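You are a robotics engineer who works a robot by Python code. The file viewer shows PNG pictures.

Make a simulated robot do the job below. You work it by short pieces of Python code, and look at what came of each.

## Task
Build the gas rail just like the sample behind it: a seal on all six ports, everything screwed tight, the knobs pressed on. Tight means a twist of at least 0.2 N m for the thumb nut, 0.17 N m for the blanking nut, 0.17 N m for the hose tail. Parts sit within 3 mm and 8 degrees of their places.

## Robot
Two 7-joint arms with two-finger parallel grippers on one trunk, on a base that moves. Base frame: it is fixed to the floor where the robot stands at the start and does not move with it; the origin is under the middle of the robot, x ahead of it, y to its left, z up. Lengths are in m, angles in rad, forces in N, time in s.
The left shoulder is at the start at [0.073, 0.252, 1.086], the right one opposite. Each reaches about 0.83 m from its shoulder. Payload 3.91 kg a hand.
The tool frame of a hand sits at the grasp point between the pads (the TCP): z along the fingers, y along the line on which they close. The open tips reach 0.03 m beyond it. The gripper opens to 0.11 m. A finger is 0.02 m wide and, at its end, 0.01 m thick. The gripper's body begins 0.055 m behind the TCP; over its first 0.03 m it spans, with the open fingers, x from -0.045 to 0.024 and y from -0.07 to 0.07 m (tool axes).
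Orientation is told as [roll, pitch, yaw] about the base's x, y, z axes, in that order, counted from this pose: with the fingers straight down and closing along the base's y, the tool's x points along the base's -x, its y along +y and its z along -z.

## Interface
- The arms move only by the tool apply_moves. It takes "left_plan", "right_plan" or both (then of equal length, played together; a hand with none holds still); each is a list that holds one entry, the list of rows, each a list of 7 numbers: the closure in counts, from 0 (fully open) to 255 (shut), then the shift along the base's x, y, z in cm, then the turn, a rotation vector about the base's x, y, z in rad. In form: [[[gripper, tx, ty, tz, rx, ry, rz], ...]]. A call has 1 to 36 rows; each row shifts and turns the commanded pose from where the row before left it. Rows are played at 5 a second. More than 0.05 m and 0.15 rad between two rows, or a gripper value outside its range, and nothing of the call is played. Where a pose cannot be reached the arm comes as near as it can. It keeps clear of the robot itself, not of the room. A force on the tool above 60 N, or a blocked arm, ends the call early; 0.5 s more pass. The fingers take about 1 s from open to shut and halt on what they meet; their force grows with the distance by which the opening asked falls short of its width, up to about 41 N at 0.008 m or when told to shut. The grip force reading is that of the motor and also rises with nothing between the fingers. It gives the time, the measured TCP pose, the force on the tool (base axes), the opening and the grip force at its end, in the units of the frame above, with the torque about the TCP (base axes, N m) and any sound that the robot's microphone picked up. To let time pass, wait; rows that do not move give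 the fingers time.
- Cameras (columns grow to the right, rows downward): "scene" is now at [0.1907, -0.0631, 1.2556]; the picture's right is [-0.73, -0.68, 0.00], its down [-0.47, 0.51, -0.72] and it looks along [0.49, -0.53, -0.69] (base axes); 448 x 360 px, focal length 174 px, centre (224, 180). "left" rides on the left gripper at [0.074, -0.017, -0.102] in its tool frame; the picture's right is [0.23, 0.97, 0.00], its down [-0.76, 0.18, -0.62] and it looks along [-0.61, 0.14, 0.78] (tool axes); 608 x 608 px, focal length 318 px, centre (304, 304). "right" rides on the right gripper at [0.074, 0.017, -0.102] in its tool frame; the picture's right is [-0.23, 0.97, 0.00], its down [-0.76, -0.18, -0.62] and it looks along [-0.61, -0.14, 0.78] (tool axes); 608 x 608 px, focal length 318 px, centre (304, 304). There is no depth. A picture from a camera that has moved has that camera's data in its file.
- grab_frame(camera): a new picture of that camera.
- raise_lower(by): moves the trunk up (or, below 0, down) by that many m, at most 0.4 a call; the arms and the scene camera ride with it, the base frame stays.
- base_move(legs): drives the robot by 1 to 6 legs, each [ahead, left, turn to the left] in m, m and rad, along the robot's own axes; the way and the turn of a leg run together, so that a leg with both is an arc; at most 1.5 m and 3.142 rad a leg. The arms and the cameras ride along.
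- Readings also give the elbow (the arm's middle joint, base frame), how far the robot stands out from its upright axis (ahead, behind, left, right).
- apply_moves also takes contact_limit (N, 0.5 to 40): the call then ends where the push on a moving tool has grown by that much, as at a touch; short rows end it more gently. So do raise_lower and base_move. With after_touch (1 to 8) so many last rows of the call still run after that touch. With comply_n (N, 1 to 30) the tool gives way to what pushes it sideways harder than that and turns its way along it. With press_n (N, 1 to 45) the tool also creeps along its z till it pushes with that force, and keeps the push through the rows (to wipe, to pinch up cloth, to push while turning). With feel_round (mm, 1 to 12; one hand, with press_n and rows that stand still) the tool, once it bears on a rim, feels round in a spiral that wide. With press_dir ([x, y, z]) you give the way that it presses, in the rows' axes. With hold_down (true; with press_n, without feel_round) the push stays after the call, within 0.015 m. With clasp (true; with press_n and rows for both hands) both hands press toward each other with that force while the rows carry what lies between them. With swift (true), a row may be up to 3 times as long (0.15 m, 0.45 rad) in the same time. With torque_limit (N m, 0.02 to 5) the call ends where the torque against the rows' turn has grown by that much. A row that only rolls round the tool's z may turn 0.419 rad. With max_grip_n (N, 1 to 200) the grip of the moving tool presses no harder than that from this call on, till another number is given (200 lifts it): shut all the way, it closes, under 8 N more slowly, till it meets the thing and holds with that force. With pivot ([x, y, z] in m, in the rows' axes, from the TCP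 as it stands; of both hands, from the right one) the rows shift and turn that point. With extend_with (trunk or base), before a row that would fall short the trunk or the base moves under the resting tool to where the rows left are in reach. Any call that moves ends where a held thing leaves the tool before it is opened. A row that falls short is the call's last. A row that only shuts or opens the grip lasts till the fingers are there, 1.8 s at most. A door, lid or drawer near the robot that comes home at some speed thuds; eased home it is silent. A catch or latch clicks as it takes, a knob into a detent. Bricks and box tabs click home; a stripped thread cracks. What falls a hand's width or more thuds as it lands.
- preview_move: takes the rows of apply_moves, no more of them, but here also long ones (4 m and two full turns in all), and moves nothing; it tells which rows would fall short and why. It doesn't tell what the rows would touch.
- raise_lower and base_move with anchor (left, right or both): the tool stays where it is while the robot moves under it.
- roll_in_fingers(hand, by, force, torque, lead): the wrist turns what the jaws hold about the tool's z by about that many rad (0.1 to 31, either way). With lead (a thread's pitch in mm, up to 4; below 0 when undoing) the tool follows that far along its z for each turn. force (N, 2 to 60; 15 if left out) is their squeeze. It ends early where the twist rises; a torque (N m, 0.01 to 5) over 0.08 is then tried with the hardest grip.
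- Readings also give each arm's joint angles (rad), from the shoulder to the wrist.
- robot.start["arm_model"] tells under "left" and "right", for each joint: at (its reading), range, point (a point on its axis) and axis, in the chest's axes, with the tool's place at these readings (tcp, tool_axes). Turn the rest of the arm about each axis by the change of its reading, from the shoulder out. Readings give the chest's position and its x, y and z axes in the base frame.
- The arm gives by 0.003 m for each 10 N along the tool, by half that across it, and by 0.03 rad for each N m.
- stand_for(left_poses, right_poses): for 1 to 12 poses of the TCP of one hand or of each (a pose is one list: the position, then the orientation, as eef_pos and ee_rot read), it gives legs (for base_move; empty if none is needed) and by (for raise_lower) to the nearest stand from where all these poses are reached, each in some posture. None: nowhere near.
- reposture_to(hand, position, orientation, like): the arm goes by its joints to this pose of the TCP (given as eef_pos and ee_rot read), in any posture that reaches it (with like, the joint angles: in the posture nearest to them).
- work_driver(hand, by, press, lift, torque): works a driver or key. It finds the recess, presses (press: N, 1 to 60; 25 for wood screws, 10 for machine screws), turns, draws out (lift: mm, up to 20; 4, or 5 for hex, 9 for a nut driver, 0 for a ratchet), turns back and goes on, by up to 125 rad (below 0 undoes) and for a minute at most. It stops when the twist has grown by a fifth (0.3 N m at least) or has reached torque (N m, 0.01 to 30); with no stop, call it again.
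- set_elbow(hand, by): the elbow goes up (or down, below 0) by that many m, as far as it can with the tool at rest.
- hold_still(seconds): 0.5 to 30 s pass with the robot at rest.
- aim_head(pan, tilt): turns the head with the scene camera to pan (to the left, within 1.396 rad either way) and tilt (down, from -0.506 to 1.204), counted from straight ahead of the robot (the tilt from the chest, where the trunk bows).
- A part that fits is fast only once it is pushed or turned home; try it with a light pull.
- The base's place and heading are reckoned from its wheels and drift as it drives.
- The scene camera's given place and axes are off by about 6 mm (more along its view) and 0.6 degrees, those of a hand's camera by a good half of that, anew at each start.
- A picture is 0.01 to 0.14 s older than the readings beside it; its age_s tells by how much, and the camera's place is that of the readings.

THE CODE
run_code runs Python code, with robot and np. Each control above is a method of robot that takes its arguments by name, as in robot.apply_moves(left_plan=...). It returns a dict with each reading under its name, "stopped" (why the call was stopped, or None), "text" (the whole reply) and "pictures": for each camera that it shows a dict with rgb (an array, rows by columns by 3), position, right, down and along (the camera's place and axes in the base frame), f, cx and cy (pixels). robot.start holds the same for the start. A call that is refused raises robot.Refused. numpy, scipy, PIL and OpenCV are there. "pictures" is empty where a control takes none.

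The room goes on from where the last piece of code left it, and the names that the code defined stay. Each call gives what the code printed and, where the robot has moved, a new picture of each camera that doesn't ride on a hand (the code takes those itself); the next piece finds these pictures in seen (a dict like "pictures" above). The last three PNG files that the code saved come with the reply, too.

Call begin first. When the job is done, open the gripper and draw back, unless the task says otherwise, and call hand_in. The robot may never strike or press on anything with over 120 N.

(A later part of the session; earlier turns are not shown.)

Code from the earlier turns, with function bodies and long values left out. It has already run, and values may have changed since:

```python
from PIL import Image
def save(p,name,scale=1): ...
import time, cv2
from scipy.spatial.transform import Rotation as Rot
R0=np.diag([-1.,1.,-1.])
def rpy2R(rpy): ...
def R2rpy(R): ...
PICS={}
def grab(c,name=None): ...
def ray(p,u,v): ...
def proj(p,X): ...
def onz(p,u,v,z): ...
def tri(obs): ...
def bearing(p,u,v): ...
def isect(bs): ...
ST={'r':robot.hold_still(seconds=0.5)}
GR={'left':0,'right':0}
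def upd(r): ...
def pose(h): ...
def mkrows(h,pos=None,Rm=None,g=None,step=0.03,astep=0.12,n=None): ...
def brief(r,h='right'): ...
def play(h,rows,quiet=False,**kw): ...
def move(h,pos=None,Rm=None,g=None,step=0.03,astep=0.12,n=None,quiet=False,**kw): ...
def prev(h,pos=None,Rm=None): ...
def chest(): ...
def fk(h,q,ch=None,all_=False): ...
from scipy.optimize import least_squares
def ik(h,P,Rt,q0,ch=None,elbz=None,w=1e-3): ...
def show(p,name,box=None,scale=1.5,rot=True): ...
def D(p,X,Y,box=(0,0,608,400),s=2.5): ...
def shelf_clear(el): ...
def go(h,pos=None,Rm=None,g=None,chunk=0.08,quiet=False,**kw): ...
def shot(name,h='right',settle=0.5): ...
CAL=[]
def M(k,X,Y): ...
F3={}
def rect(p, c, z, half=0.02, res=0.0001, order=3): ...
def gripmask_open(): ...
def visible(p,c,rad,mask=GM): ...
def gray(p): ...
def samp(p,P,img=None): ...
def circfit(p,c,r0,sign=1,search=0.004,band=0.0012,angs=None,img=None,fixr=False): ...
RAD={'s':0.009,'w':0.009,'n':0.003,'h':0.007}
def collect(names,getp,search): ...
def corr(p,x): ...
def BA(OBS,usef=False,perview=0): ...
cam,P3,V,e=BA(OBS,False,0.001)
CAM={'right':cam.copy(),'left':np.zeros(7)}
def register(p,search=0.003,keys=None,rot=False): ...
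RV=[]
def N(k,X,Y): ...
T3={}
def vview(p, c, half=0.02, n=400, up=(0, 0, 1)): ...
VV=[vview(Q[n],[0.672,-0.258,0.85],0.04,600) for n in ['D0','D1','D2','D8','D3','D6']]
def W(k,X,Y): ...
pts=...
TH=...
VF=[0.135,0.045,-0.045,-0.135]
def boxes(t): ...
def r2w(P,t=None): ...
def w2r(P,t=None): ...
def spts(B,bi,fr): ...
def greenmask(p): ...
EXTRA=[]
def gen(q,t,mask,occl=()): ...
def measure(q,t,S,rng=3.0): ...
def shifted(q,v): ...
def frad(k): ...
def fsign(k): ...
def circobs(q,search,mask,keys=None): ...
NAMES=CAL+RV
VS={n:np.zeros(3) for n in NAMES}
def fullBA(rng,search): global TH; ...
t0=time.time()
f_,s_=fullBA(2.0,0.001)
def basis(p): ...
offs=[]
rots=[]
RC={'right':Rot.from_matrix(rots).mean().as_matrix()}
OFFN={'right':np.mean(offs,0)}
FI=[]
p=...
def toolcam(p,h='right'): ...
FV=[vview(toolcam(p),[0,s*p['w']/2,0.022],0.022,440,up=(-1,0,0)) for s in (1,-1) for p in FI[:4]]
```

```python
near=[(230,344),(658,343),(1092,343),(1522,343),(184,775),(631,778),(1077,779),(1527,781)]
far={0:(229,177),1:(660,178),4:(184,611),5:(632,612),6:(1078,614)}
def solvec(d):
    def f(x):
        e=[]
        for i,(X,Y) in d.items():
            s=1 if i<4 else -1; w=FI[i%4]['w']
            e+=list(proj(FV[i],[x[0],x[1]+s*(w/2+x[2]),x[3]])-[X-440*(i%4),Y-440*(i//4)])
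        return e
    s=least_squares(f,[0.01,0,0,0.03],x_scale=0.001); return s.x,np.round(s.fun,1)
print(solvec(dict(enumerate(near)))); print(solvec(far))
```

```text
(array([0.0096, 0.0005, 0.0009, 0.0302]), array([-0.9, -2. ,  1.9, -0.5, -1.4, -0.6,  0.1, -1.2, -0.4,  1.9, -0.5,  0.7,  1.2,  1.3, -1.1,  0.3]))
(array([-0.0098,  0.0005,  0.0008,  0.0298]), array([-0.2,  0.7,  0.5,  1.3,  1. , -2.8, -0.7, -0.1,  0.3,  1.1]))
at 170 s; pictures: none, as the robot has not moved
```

```python
CT={'right':toolcam(PICS['C0'])['position']+np.array([0.0001,-0.0005,0])}
RCT={'right':RC['right']@Rot.from_rotvec(CAM['right'][3:6]).as_matrix()}
def adj(q,x):
    q=dict(q); B=Rot.from_rotvec(x[3:6]).as_matrix()@basis(q); q['right'],q['down'],q['along']=B.T; q['position']=q['position']+x[:3]; return q
def reg(p,held=None,verbose=False):
    h=p['hand']; gray(p); m=greenmask(p).copy(); q0=corr(p,CAM[h])
    if h in CT:
        Rt=basis(q0)@RCT[h].T
        q0['position']=0.5*(q0['position']+p['tcp']+Rt@CT[h])
        if held is not None:
            P=q0['position']+(np.array([[x,y,z] for x in held[0] for y in held[1] for z in held[2]])-CT[h])@Rt.T
            cv2.fillConvexPoly(m,cv2.convexHull(proj(q0,P).astype(np.int32)),1)
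    x=np.zeros(6); B=boxes(TH)
    for it,(rng,se) in enumerate([(5.0,0.003),(2.5,0.001),(1.5,0)]):
        q=adj(q0,x); bi,fr,uv,nm=measure(q,TH,gen(q,TH,m),rng); P=r2w(spts(B,bi,fr))
        if it<2: co=circobs(q,se,m)
        Xc=np.array([F3[k] for k,_ in co]).reshape(-1,3); Uc=np.array([u for _,u in co]).reshape(-1,2)
        def f(x):
            q=adj(q0,x)
            return np.concatenate([((proj(q,P)-uv)*nm).sum(1)*0.5,(proj(q,Xc)-Uc).ravel()*1.5,x[:3]*300,x[3:]*(1000 if h=='right' else 200)])
        s=least_squares(f,x,loss='soft_l1' if it==0 else 'cauchy',f_scale=0.25,x_scale=0.001); x=s.x
    q=adj(q0,x); q['n']=(len(P),len(co)); q['res']=float(np.median(np.abs(s.fun[:len(P)]))*2) if len(P) else 0; q['x']=x
    if h in CT:
        q['R']=basis(q)@RCT[h].T; q['T']=q['position']-q['R']@CT[h]; q['e']=R2rpy(q['R'])
        if verbose: print('  true',np.round(q['T'],4),'rpy',np.round(q['e'],4),'vs read mm',np.round((q['T']-p['tcp'])*1000,1),'n',q['n'],'res %.2f'%q['res'],'w',p['w'])
    return q
REG={}
def look(name='t',h='right',held=None,verbose=True,settle=0.5):
    q=reg(shot(name,h,settle),held,verbose); REG[name]=q; return q
for n in NAMES: REG[n]=reg(PICS[n],verbose=True)
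go('right',[0.50,-0.30,0.91],rpy2R([0,0,1.5]))
go('right',[0.50,-0.29,0.895],rpy2R([0,-0.45,1.5]))
q=look('E1'); show(q,'a.png',(60,20,520,340),3.3)
```

```text
true [ 0.5221 -0.548   0.9421] rpy [ 0.0058 -0.0002  0.0032] vs read mm [2.4 2.2 0.1] n (165, 7) res 0.09 w 0.1101
  true [ 0.5009 -0.5304  0.9295] rpy [-0.0042  0.0015  0.6961] vs read mm [ 1.9  0.9 -0.7] n (158, 8) res 0.07 w 0.1101
  true [ 0.5006 -0.5291  0.9294] rpy [-0.0015 -0.0032 -0.6975] vs read mm [ 1.7  0.1 -0.2] n (162, 6) res 0.07 w 0.1101
  true [ 0.5    -0.4688  0.9291] rpy [ 0.0023 -0.0014 -1.4936] vs read mm [1.3 0.3 0.2] n (162, 9) res 0.11 w 0.1101
  true [ 0.5001 -0.3994  0.9287] rpy [ 0.0001  0.0021 -0.0035] vs read mm [0.2 0.2 0.4] n (149, 13) res 0.07 w 0.1101
  true [ 0.4903 -0.4204  0.9291] rpy [ 0.0023 -0.001   1.4978] vs read mm [ 1.5 -0.6 -0.1] n (204, 8) res 0.12 w 0.1101
  true [ 0.5008 -0.4195  0.9995] rpy [0.0031 0.0039 0.0074] vs read mm [-0.6 -0.2  0.5] n (348, 15) res 0.10 w 0.1101
  true [ 0.5182 -0.3598  0.9395] rpy [ 0.0023 -0.3037 -0.0037] vs read mm [-0.9  1.1 -0.6] n (370, 6) res 0.11 w 0.1101
  true [ 0.4791 -0.3001  0.9303] rpy [0.0014 0.0031 0.0044] vs read mm [-0.   0.8  0.7] n (111, 13) res 0.09 w 0.1101
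  true [ 0.5009 -0.3293  0.9302] rpy [ 0.001  -0.0001  0.7991] vs read mm [ 0.3 -0.3 -0.3] n (213, 8) res 0.07 w 0.1101
  true [ 0.4993 -0.3299  0.9308] rpy [ 0.0023  0.0001 -0.8015] vs read mm [-1.5 -0.5 -0.4] n (193, 9) res 0.08 w 0.1101
  true [ 0.4881 -0.2486  0.9317] rpy [-0.0031  0.0033  0.0044] vs read mm [-1.1 -0.4 -0.1] n (119, 11) res 0.10 w 0.1101
  true [ 0.5798 -0.2974  0.9604] rpy [ 0.0034 -0.0052  0.0008] vs read mm [-0.7  1.2  0.3] n (403, 6) res 0.09 w 0.1101
  true [ 0.6594 -0.2488  0.9601] rpy [-0.0029  0.002   0.0003] vs read mm [-0.2  1.1 -0.2] n (440, 5) res 0.15 w 0.1101
  true [ 0.6806 -0.3299  0.9601] rpy [-0.003   0.0022  0.0007] vs read mm [0.9 1.7 1. ] n (548, 5) res 0.10 w 0.1101
  true [ 0.6807 -0.4175  0.9639] rpy [ 0.0047 -0.0025  0.0005] vs read mm [ 0.9  0.9 -1.1] n (554, 5) res 0.10 w 0.1101
  true [ 0.6695 -0.5402  0.9566] rpy [-0.0005  0.0038  0.0011] vs read mm [ 0.7  0.4 -0.4] n (376, 4) res 0.13 w 0.1101
  true [ 0.6026 -0.4794  0.9607] rpy [ 0.0046 -0.0965  0.0007] vs read mm [-0.2  0.5  0.6] n (375, 4) res 0.10 w 0.1101
  true [ 0.6189 -0.4004  1.0193] rpy [-0.0003 -0.0106 -0.002 ] vs read mm [-0.7  1.9 -0.2] n (588, 7) res 0.10 w 0.1101
  true [ 0.6399 -0.4491  0.9596] rpy [-0.0025 -0.0019 -1.0003] vs read mm [0.2 1.4 0.1] n (407, 9) res 0.11 w 0.1101
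  true [ 0.6427 -0.3289  0.9603] rpy [0.0051 0.0033 1.0004] vs read mm [0.3 1.6 0.5] n (445, 5) res 0.13 w 0.1101
t=174.3 pos=[0.5003, -0.2991, 0.9086] rot=[0.0, 0.006, 1.501] F=[0.3, -0.1, -0.3] M=[-0.01, 0.02, 0.01] w=0.1102 gf=0.1 elb=[0.2942, -0.5253, 1.1284] | right joints allow a turn about the tool's z of: [3.491, -2.443]
  q [1.403, 1.459, -1.159, 2.398, 1.388, -1.496, -0.571]
t=175.6 pos=[0.501, -0.2903, 0.8956] rot=[0.004, -0.452, 1.5] F=[0.3, 0.2, -0.5] M=[0.01, 0.0, 0.05] w=0.1102 gf=0.0 elb=[0.2453, -0.5322, 1.1586] | right joints allow a turn about the tool's z of: [4.014, -1.92]
  q [1.302, 1.634, -1.208, 2.269, 1.773, -1.009, -0.998]
  true [ 0.4998 -0.2896  0.8966] rpy [ 0.0058 -0.4516  1.4999] vs read mm [-1.   0.5  1. ] n (189, 3) res 0.18 w 0.1102
at 176 s; pictures: scene, a.png
```

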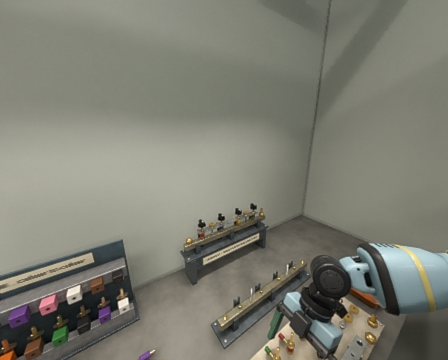

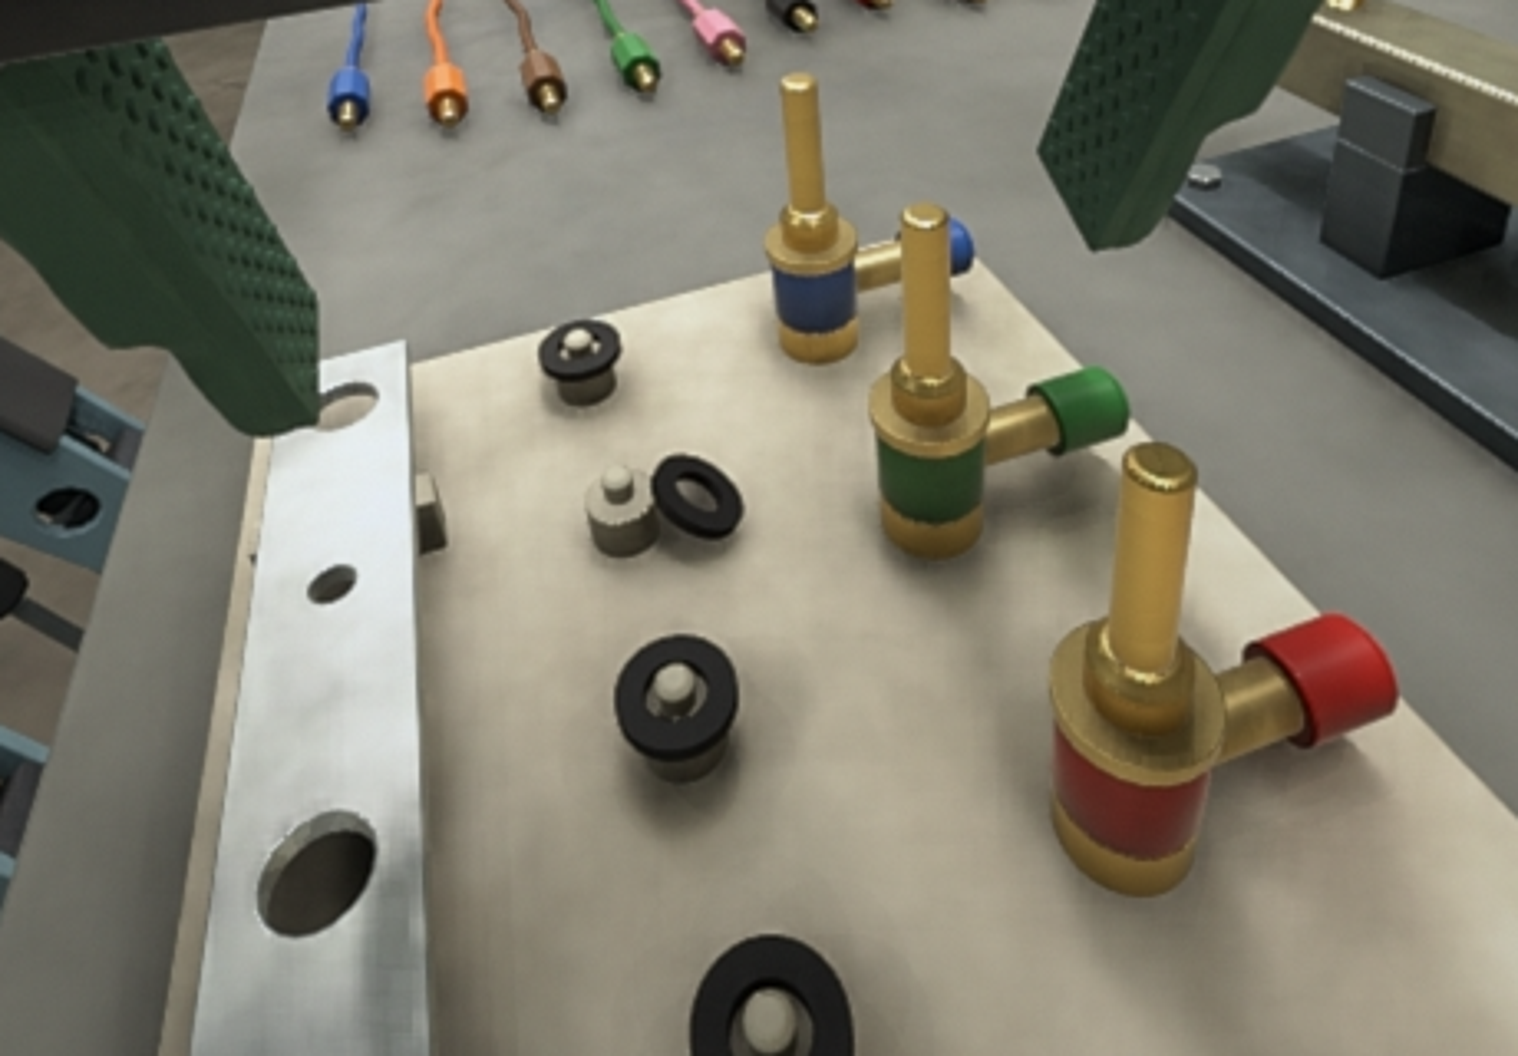

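```python
def tile(ims,cols):
    ims=[i['rgb'] if isinstance(i,dict) else i for i in ims]
    while len(ims)%cols: ims.append(np.zeros_like(ims[0]))
    return np.vstack([np.hstack(ims[i:i+cols]) for i in range(0,len(ims),cols)])
def put(name,a): Image.fromarray(a).save(name)
def ring(v,c,r,col=(255,0,0),n=(0,0,1),th=1):
    n=np.array(n,float);n/=np.linalg.norm(n); a=np.cross(n,[0,1,0.01]);a/=np.linalg.norm(a);b=np.cross(n,a)
    t=np.linspace(0,2*np.pi,60); uv=proj(v,np.asarray(c)+r*(np.outer(np.cos(t),a)+np.outer(np.sin(t),b)))-.5
    cv2.polylines(v['rgb'],[(uv*16).astype(np.int32)],True,col,th,cv2.LINE_AA,4)
def seg(v,a,b,col=(255,0,0),th=1):
    uv=proj(v,np.array([a,b],float))-.5; cv2.polylines(v['rgb'],[(uv*16).astype(np.int32)],False,col,th,cv2.LINE_AA,4)
VV=[vview(REG[n],[0.54,-0.272,0.835],0.04,600) for n in ['E1','C8','C10','C9','D0','D8']]
put('a.png',tile(VV,3))
```

```text
at 176 s; pictures: a.png
```

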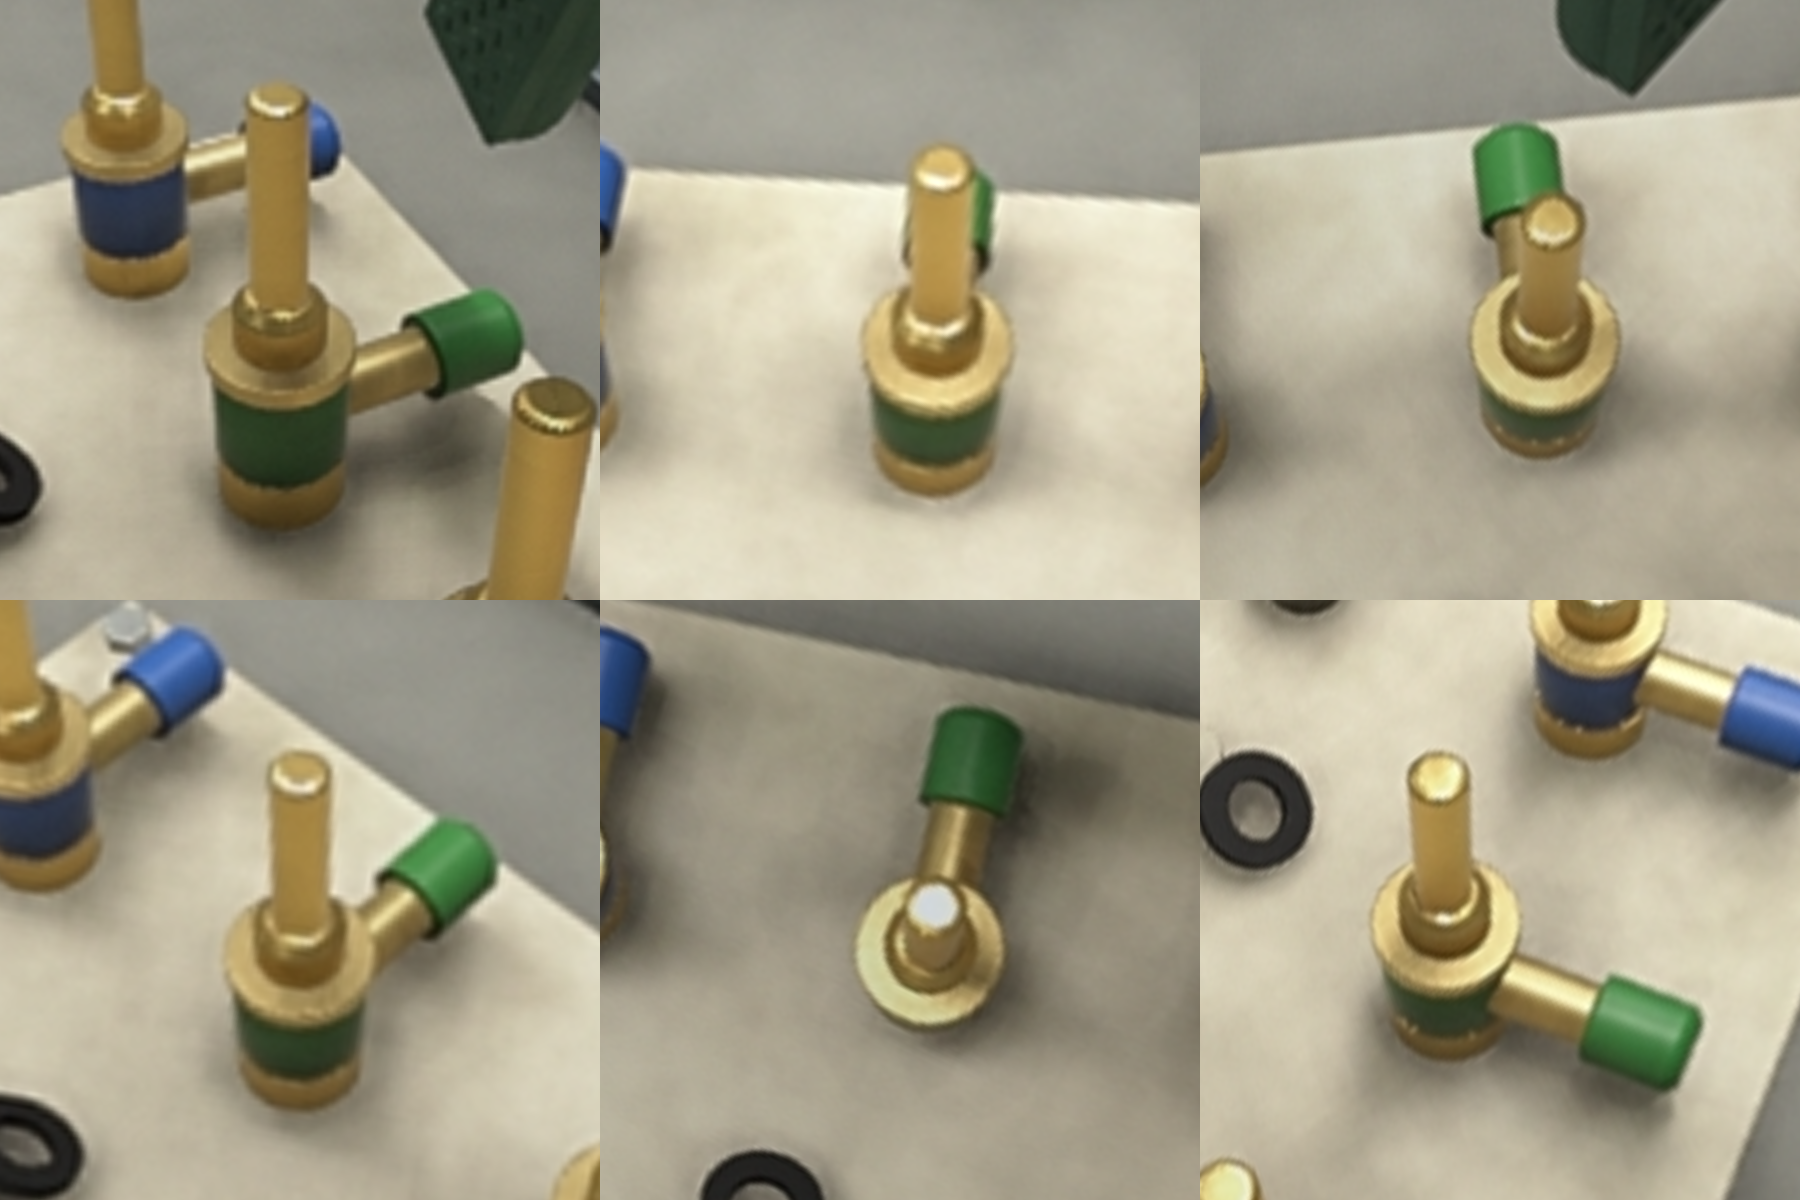

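```python
for k,o in dict(top=[(0,277,101),(1,942,167),(2,1553,219),(3,299,773),(4,936,908),(5,1438,777)],flange=[(0,280,343),(1,938,347),(2,1546,339),(3,298,955),(4,930,953),(5,1446,925)],cap=[(0,464,343),(2,1516,178),(3,438,879),(4,971,760),(5,1641,1033)]).items():
    X,res=tri([W(*a) for a in o]); print(k,X,np.abs(res).max())
    if k=='top': c=X
def at(c,z): return np.array([c[0],c[1],z])
for v in VV:
    ring(v,at(c,0.8075),0.0085); ring(v,at(c,0.8355),0.0095); ring(v,at(c,0.842),0.0058); ring(v,at(c,c[2]-0.001),0.0035)
put('a.png',tile(VV,3))
V2=[vview(REG[n],[0.49,-0.259,0.812],0.02,400) for n in ['E1','C8','C10','C9','C11','D8']]+[vview(REG[n],F3[k],0.02,400) for n,k in [('E1','s1'),('E1','s3'),('C7','s4')]]
for v,k in zip(V2[6:],['s1','s3','s4']):
    ring(v,at(F3[k],0.8188),0.009);ring(v,at(F3[k],0.8163),0.009,(0,255,0));ring(v,at(F3[k],0.8075),0.0065,(0,0,255));ring(v,at(F3[k],0.8188),0.005)
put('b.png',tile(V2,3))
```

```text
top [ 0.5344 -0.2774  0.8708] 1.7
flange [ 0.5343 -0.2774  0.8335] 2.4
cap [ 0.5635 -0.2771  0.8222] 3.7
at 176 s; pictures: a.png, b.png
```

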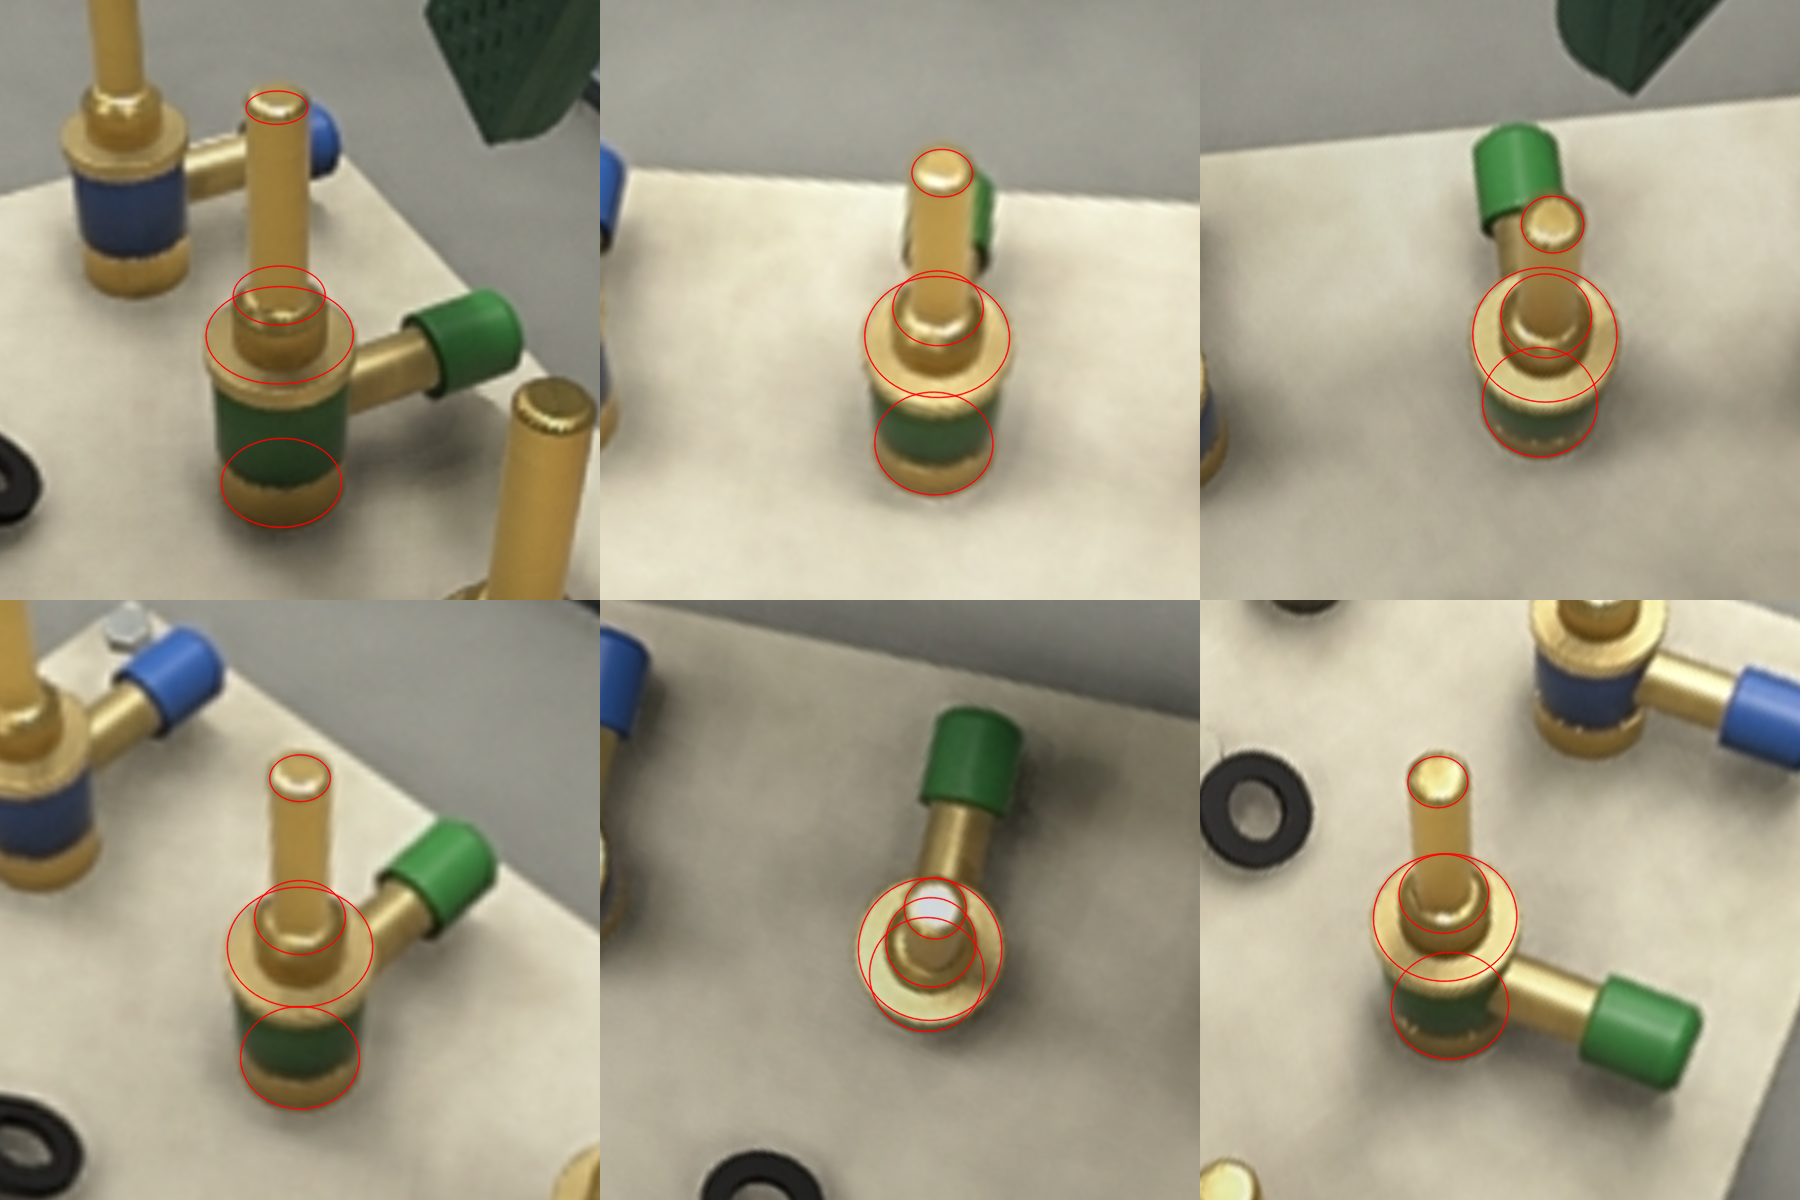

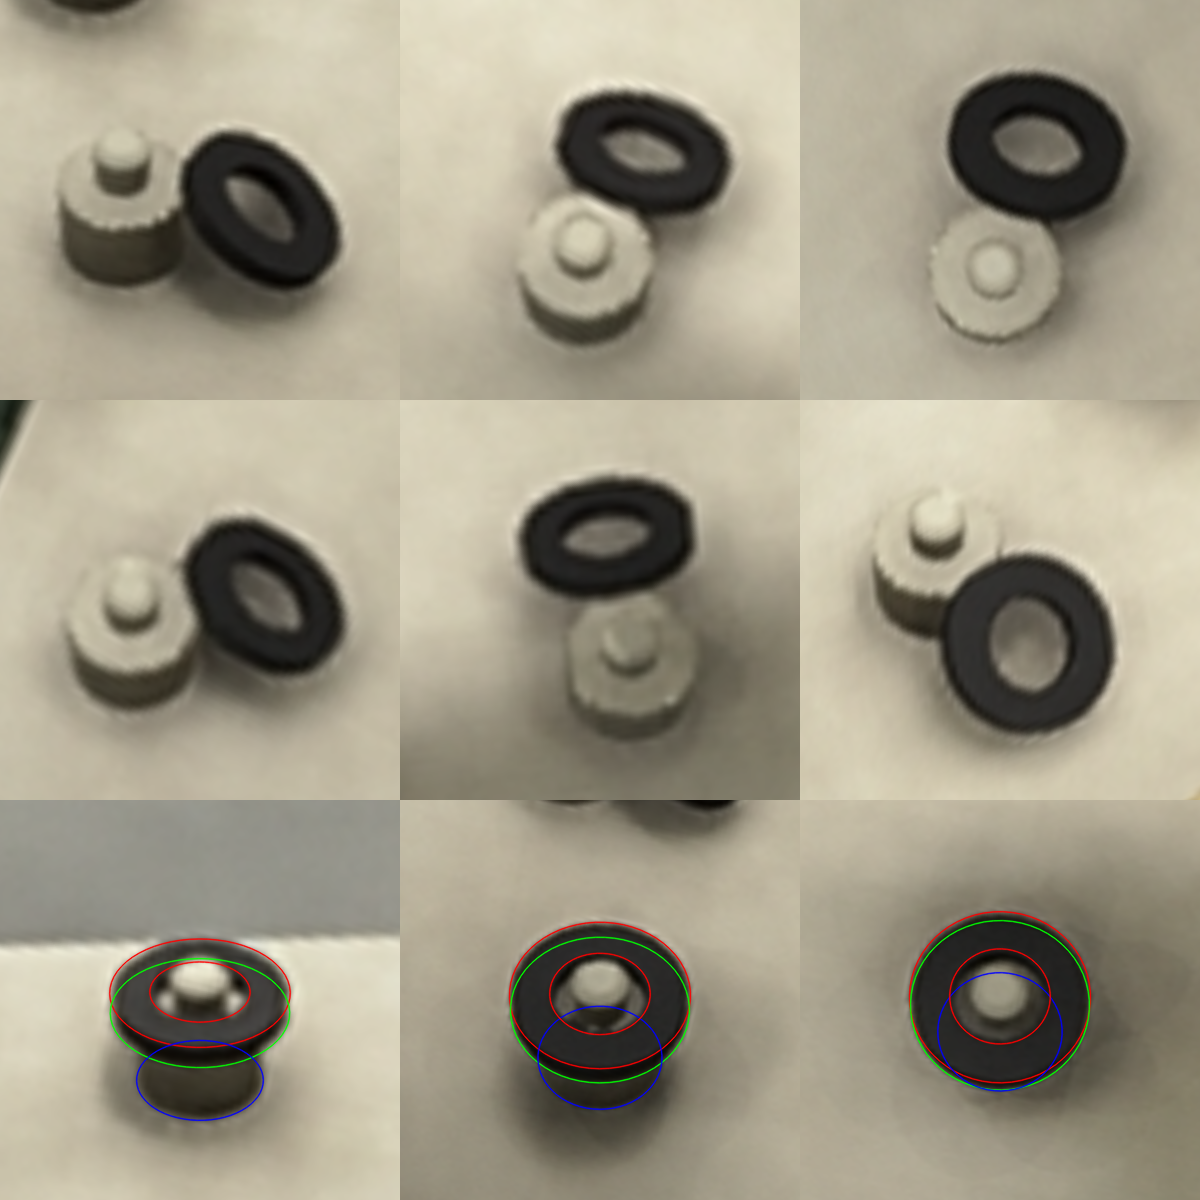

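```python
def gw(w): return float(np.clip((0.1101-w)/0.0004315,0,255))
RY=TH['psi']
def Ryaw(a=0.0,pitch=0.0): return rpy2R([0,pitch,a+RY])
def step(h,d,rv=(0,0,0),g=None,n=None,mx=0.03,quiet=True,**kw):
    d=np.asarray(d,float);rv=np.asarray(rv,float)
    if n is None: n=int(max(1,np.ceil(np.linalg.norm(d)/mx),np.ceil(np.linalg.norm(rv)/0.12)))
    g=GR[h] if g is None else g
    return play(h,[[float(g)]+list(map(float,d*100/n))+list(map(float,rv/n))]*n,quiet=quiet,**kw)
def servo(P,Rm,off=(0,0,0),tol=0.00035,ztol=0.0006,atol=0.005,held=None,name='t',maxit=6,verbose=True,q=None,**kw):
    # brings the tool-frame point off to P
    P=np.asarray(P,float); off=np.asarray(off,float)
    for it in range(maxit+1):
        if q is None or it>0: q=look(name,held=held,verbose=False)
        rv=Rot.from_matrix(Rm@q['R'].T).as_rotvec(); e=P-(q['T']+q['R']@off)
        if (np.abs(e[:2]).max()<tol and abs(e[2])<ztol and np.linalg.norm(rv)<atol) or it==maxit: break
        if np.linalg.norm(rv)<atol*0.7: rv=rv*0; d=e
        else: d=P-Rm@off-q['T']
        if np.linalg.norm(d)<0.002: d=d*0.8
        r=step('right',d,rv,mx=0.015,**kw)
        if r.get('stopped'): print('STOP in servo',r['stopped']); q=look(name,held=held,verbose=False); e=P-(q['T']+q['R']@off); break
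    if verbose: print('  servo it',it,'err mm',np.round(e*1000,2),'rot',np.round(rv,4),'T',np.round(q['T'],4),'n',q['n'],'res %.2f'%q['res'],'F',ST['r'].get('right_mean force'),'w',q['w'])
    return q
def grip(w=None,force=None,h='right',quiet=False):
    g=255.0 if w is None else gw(w); kw={} if force is None else dict(max_grip_n=force)
    return play(h,[[g,0,0,0,0,0,0]]*3,quiet=quiet,**kw)
go('right',[0.49,-0.30,0.93],Ryaw(1.5),quiet=True)
go('right',[0.483,-0.3015,0.92],Ryaw(0),g=gw(0.028),quiet=True)
c=F3['s3']
q=servo(at(c,0.865),Ryaw(0))
q=servo(at(c,0.8445),Ryaw(0),contact_limit=4)
v=vview(q,c,0.03,800); ring(v,at(c,0.8185),0.009); put('a.png',v['rgb']); show(q,'b.png',(0,0,608,400),2)
```

```text
servo it 6 err mm [ 0.6   0.01 -0.88] rot [ 0.0042 -0.0004  0.0016] T [ 0.4819 -0.3015  0.8659] n (68, 8) res 0.11 F [0.16, 0.16, 0.21] w 0.0274
  servo it 6 err mm [ 0.16  0.   -0.01] rot [ 0.0027 -0.0004  0.0007] T [ 0.4823 -0.3015  0.8445] n (59, 6) res 0.08 F [-0.01, -0.28, -0.08] w 0.0274
at 197 s; pictures: scene, a.png, b.png
```

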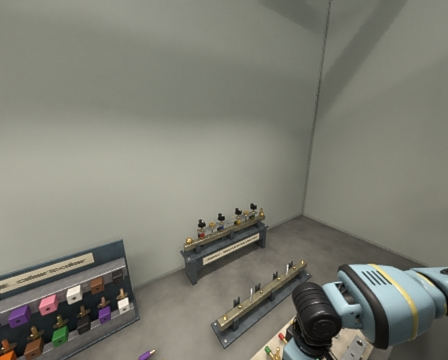

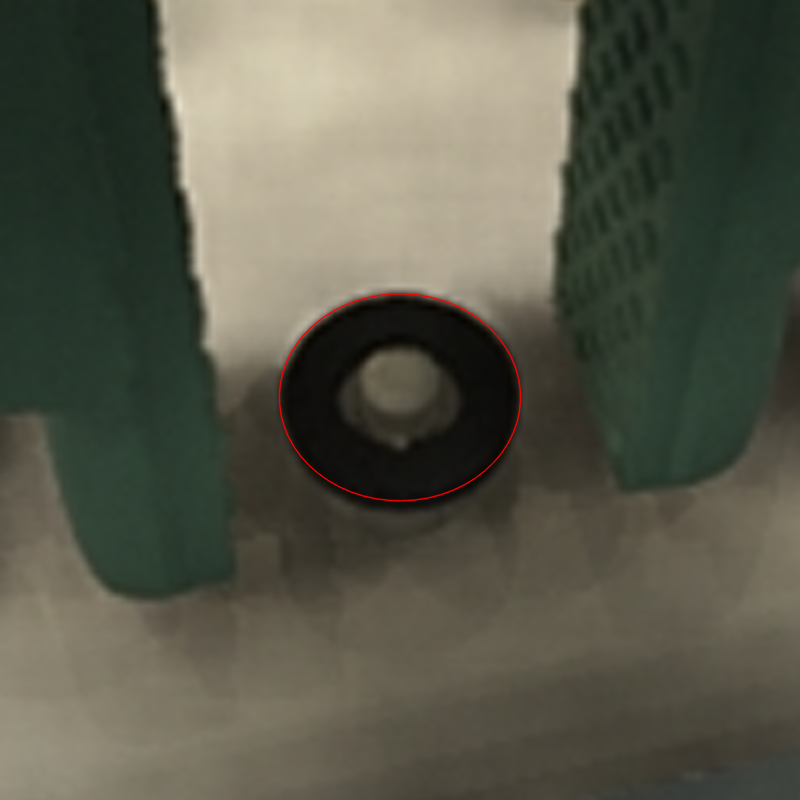

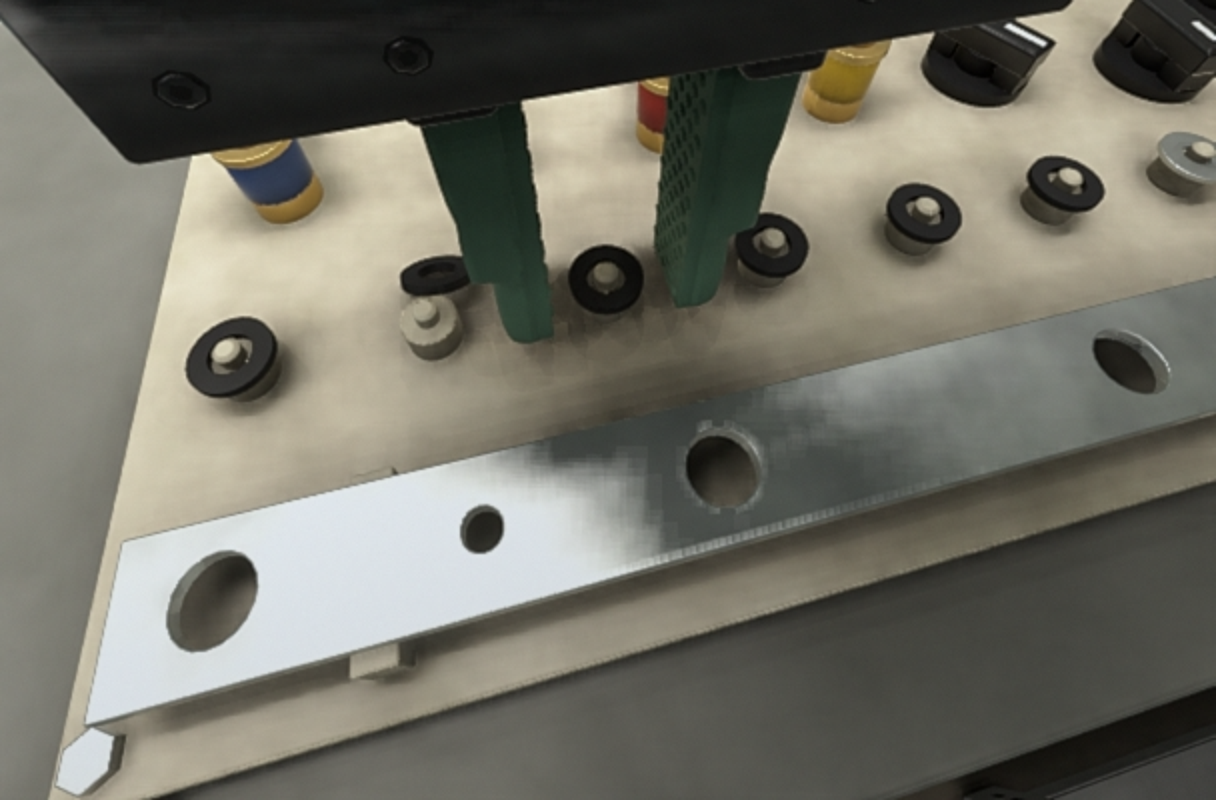

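```python
def tcam(p):
    q=dict(p); q['position']=CT['right'].copy(); q['right'],q['down'],q['along']=RCT['right'].T; return q
def dcam(p):
    # camera in a hand frame that is upright (like the base frame at yaw 0), origin at the TCP
    q=dict(p); q['position']=R0@CT['right']; q['right'],q['down'],q['along']=(R0@RCT['right']).T; return q
HELD=((-0.012,0.012),(-0.012,0.012),(0.02,0.032))
Tg=q['T'].copy()
grip(None,10)
F3_0={k:v.copy() for k,v in F3.items()}
F3.pop('s3')
q=look('g',held=HELD); Tg=q['T'].copy()
r=step('right',[0,0,0.015],mx=0.005,quiet=False)
q=look('h',held=HELD)
zh=0.8175-Tg[2]
def heldring(p,zh,r=0.009,sign=1,c0=(0,0),search=0.002):
    d=dcam(p); a=np.radians(np.r_[np.arange(-55,56,5),np.arange(125,236,5)])
    return circfit(d,[c0[0],c0[1],zh],r,sign,search,angs=a)
f=heldring(q,zh); print(zh,f)
v=vview(dcam(q),[0,0,zh],0.025,700); ring(v,f[0]+[0,0,0.001],0.009); ring(v,f[0]-[0,0,0.001],0.009,(0,255,0)); put('a.png',v['rgb'])
```

```text
t=198.3 pos=[0.4813, -0.3016, 0.8448] rot=[0.002, -0.003, 0.0] F=[-0.13, 0.12, -0.21] M=[-0.01, -0.05, 0.0] w=0.0165 gf=12.2 elb=[0.2849, -0.5279, 1.118] | right joints allow a turn about the tool's z of: [1.92, -3.84]
  true [ 0.4819 -0.3022  0.8446] rpy [ 0.0029 -0.0037  0.0016] vs read mm [ 0.6 -0.6 -0.3] n (58, 5) res 0.07 w 0.0165
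t=199.7 pos=[0.4836, -0.3022, 0.8596] rot=[0.002, -0.005, 0.0] F=[-0.1, 0.2, -0.3] M=[-0.01, -0.01, -0.01] w=0.0165 gf=11.9 elb=[0.2825, -0.5263, 1.1201] | right joints allow a turn about the tool's z of: [1.92, -3.84]
  true [ 0.4826 -0.3011  0.8595] rpy [ 0.0031 -0.0041  0.0008] vs read mm [-1.   1.2  0.2] n (63, 8) res 0.05 w 0.0165
-0.027083508606480566 (array([ 0.0022, -0.0004, -0.0271]), np.float64(0.009565227886485493), 0.00012516322373964679, 1.0)
at 200 s; pictures: scene, a.png
```

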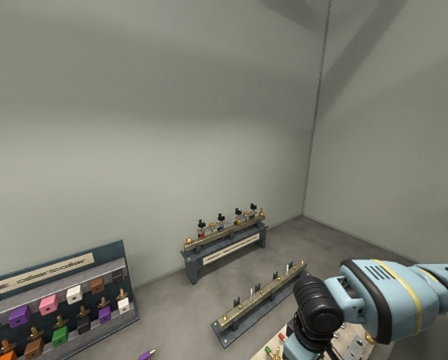

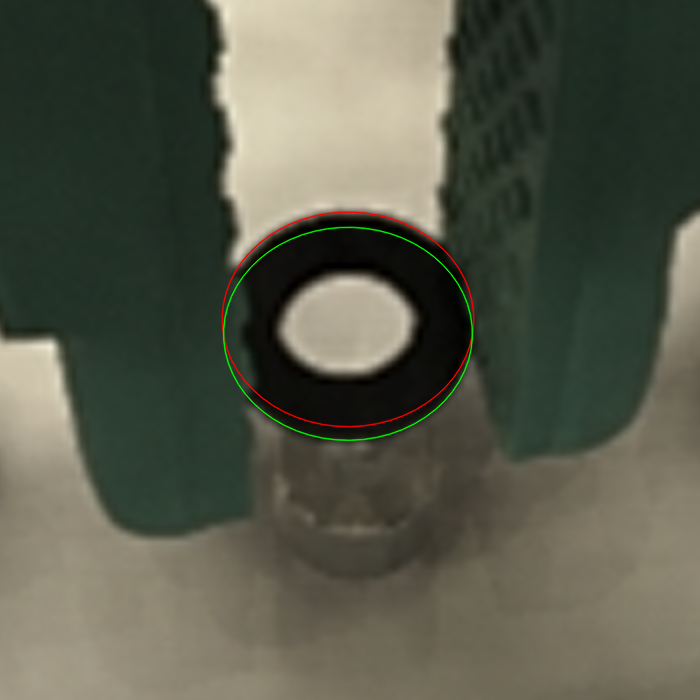

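```python
ims=[]
for n in ['t','g','h']:
    p=REG[n]; f=heldring(p,zh); d=dcam(p); fi=circfit(d,f[0],0.0046,-1,0.001); print(n,f,fi)
    v=vview(d,[0,0,zh],0.02,600); ring(v,[0.0005,0,zh+0.001],0.009); ims.append(v)
put('a.png',tile(ims,3))
```

```text
t (array([ 0.0004,  0.    , -0.0271]), np.float64(0.009394473635251954), 0.00010081637641709638, 1.0) (array([ 0.0005, -0.    , -0.0271]), np.float64(0.004238504236599173), 0.00017604393913169328, 1.0)
g (array([ 0.0022, -0.0003, -0.0271]), np.float64(0.00960161977225957), 0.00010280126414365792, 0.9782608695652174) (array([ 0.0022, -0.0004, -0.0271]), np.float64(0.004267965006407668), 0.00019395409331713536, 1.0)
h (array([ 0.0022, -0.0004, -0.0271]), np.float64(0.009565227886485493), 0.00012516322373964679, 1.0) (array([ 0.0021, -0.0003, -0.0271]), np.float64(0.004397899971430457), 0.0001861127112942544, 1.0)
at 200 s; pictures: a.png
```

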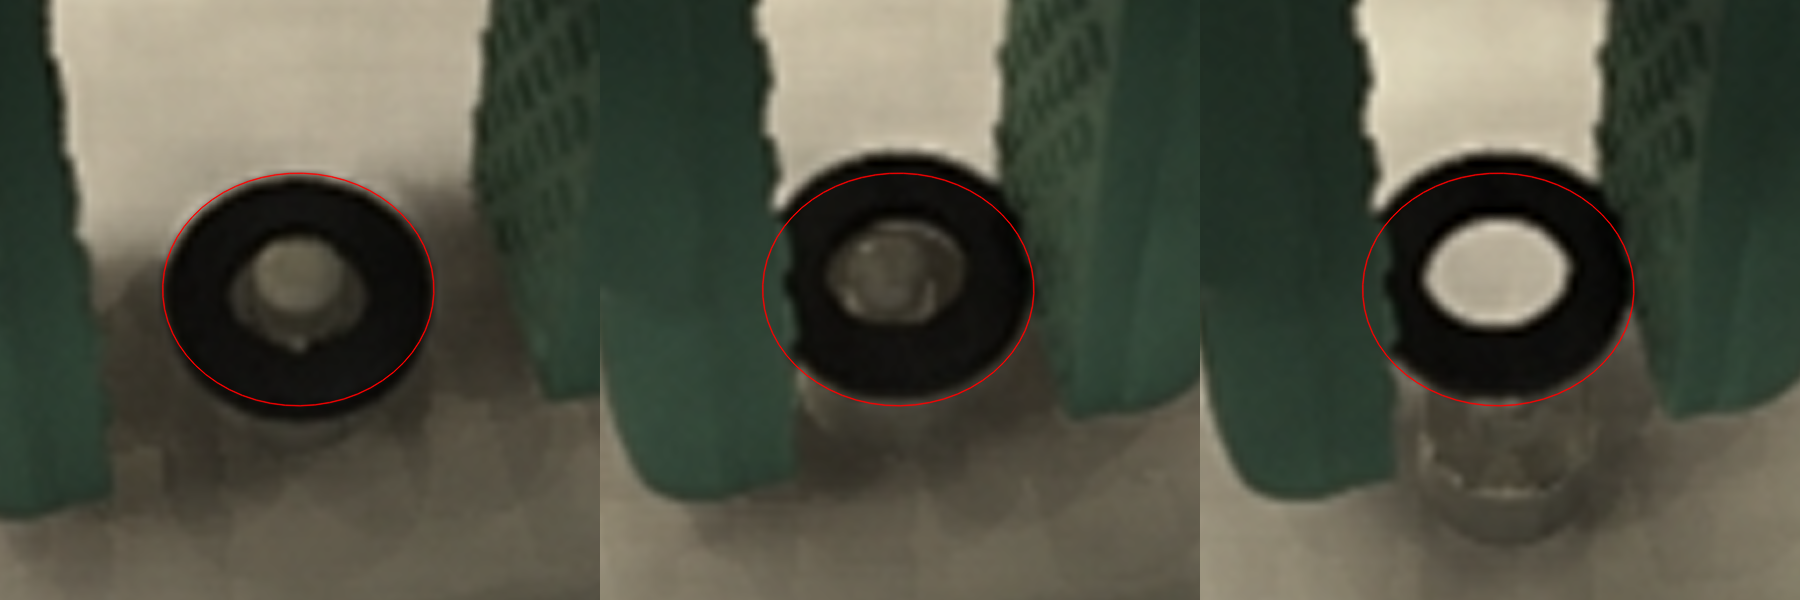

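```python
def heldseal(p,z0=-0.025,rref=0.00939,sign=1,r=0.009):
    f=heldring(p,z0,r,sign,search=0.003); C=R0@CT['right']
    k1=rref/f[1]                      # depth ratio from size
    k2=C[1]/(C[1]-f[0][1])            # depth ratio from sideways place
    k=0.6*k1+0.4*k2; X=C+(f[0]-C)*k
    print('  held: app',np.round(f[0]*1000,2),'r %.2f'%(f[1]*1000),'z by size %.1f by y %.1f'%tuple(1000*(C[2]+(z0-C[2])*kk) for kk in (k1,k2)),'->',np.round(X*1000,2),'fit %.2f %.2f'%(f[2]*1000,f[3]))
    return X
def servo(P,Rm,off=(0,0,0),tol=0.0004,ztol=0.0008,atol=0.006,held=None,name='t',maxit=6,verbose=True,q=None,trace=False,**kw):
    P=np.asarray(P,float); off=np.asarray(off,float)
    for it in range(maxit+1):
        if q is None or it>0: q=look(name,held=held,verbose=False)
        rv=Rot.from_matrix(Rm@q['R'].T).as_rotvec(); e=P-(q['T']+q['R']@off)
        if trace: print('    ',np.round(e*1000,2),np.round(rv,4))
        if (np.abs(e[:2]).max()<tol and abs(e[2])<ztol and np.linalg.norm(rv)<atol) or it==maxit: break
        if np.linalg.norm(rv)<atol*0.8: rv=rv*0; d=e.copy()
        else: d=P-Rm@off-q['T']
        d=np.where(np.abs(d)<0.0015,d*0.7,d)
        r=step('right',d,rv,mx=0.015,**kw)
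        if r.get('stopped'): print('STOP in servo',r['stopped']); q=look(name,held=held,verbose=False); e=P-(q['T']+q['R']@off); break
    if verbose: print('  servo it',it,'err mm',np.round(e*1000,2),'rot',np.round(rv,4),'T',np.round(q['T'],4),'n',q['n'],'res %.2f'%q['res'],'F',ST['r'].get('right_mean force'),'w',q['w'])
    return q
X=heldseal(REG['h'])
PORT={k:r2w([0.0008,v,0.8575]) for k,v in zip(['p1','p2','p3','p4','p5','p6'],[0.19,0.135,0.045,-0.045,-0.135,-0.19])}
step('right',[0,0,0.09])
go('right',at(PORT['p3'],0.95),Ryaw(0),quiet=True,chunk=0.25)
q=servo(at(PORT['p3'],0.905),Ryaw(0),held=HELD,trace=True)
X=heldseal(q)
q=servo(at(PORT['p3'],0.876),Ryaw(0),off=R0@X,held=HELD,q=q,trace=True)
v=vview(q,at(PORT['p3'],0.868),0.03,800); ring(v,at(PORT['p3'],0.8666),0.0022); ring(v,at(PORT['p3'],0.8575),0.004); put('a.png',v['rgb'])
```

```text
held: app [  0.96  -0.07 -25.  ] r 9.41 z by size -24.7 by y -24.5 -> [  0.72  -0.01 -24.6 ] fit 0.13 1.00
     [  1.25  -0.88 -45.4 ] [ 0.0025 -0.0006  0.0012]
     [-1.28  0.53 -0.01] [ 0.0053 -0.0011  0.001 ]
     [-0.23  0.32 -0.09] [-0.0022  0.0038  0.001 ]
  servo it 2 err mm [-0.23  0.32 -0.09] rot [-0.0022  0.0038  0.001 ] T [ 0.6719 -0.3624  0.9051] n (421, 3) res 0.13 F [0.54, 0.37, -0.44] w 0.0165
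  held: app [  1.17   0.14 -25.  ] r 9.52 z by size -23.2 by y -26.0 -> [  0.76   0.23 -24.31] fit 0.20 0.98
     [-1.08  0.03 -4.79] [-0.0022  0.0038  0.001 ]
     [-0.55  0.84 -0.72] [-0.0018  0.0032  0.001 ]
     [ 0.33  0.34 -0.7 ] [-0.0011  0.003   0.0012]
  servo it 2 err mm [ 0.33  0.34 -0.7 ] rot [-0.0011  0.003   0.0012] T [ 0.6705 -0.3627  0.901 ] n (416, 2) res 0.13 F [-0.01, 0.09, 0.31] w 0.0165
at 209 s; pictures: scene, a.png
```

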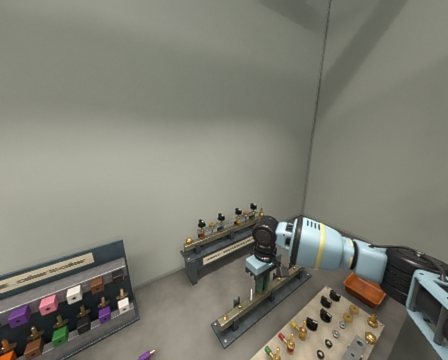

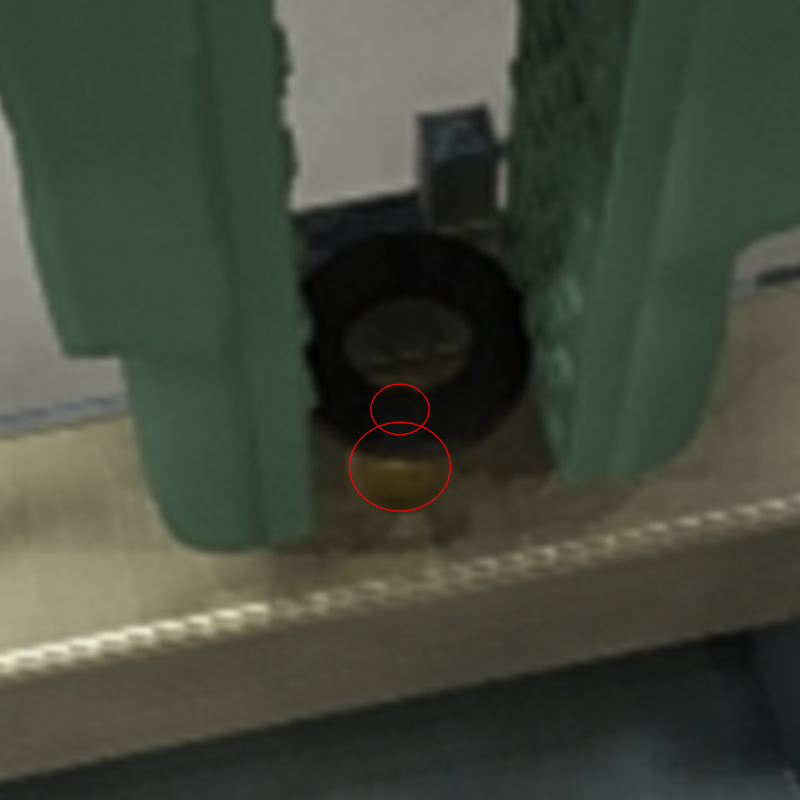

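```python
X=np.array([0.00072,0,-0.0246])
q=servo(at(PORT['p3'],0.8685),Ryaw(0),off=R0@X,held=HELD,q=q,trace=True,contact_limit=2)
v1=vview(q,at(PORT['p3'],0.866),0.02,600); ring(v1,at(PORT['p3'],0.8666),0.0022)
r=step('right',[0,0,-0.009],n=9,contact_limit=2,quiet=False)
q=look('t',held=HELD); print(ST['r']['right_mean force'])
v2=vview(q,at(PORT['p3'],0.866),0.02,600); ring(v2,at(PORT['p3'],0.8666),0.0022)
put('a.png',tile([v1,v2],2))
```

```text
[ 0.37  0.56 -7.91] [-0.0011  0.003   0.0012]
     [-0.47 -0.85  0.48] [-0.0022  0.0029  0.0008]
     [0.13 0.05 0.44] [-0.0015  0.0028  0.0011]
  servo it 2 err mm [0.13 0.05 0.44] rot [-0.0015  0.0028  0.0011] T [ 0.6708 -0.3622  0.8927] n (356, 2) res 0.14 F [0.2, 0.34, 0.4] w 0.0165
t=212.7 pos=[0.6689, -0.3627, 0.888] rot=[0.002, -0.003, 0.0] F=[0.6, -0.3, 0.5] M=[0.0, 0.01, -0.02] w=0.0165 gf=11.9 elb=[0.3862, -0.4849, 1.0797] STOP:stopped in row 7 (right hand): the force on the tool changed by as much as was asked; the commanded pose now lies on the row's line, as far along as the tool got | right joints allow a turn about the tool's z of: [2.443, -3.491] | stopped in row 7 (right hand): the force on the tool changed by as much as was asked; the commanded pose now lies on the row's line, as far along as the tool got
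  true [ 0.6704 -0.3626  0.888 ] rpy [ 0.0027 -0.0034  0.0014] vs read mm [1.7 0.3 0. ] n (342, 2) res 0.13 w 0.0165
[0.81, 0.97, 0.13]
at 213 s; pictures: scene, a.png
```

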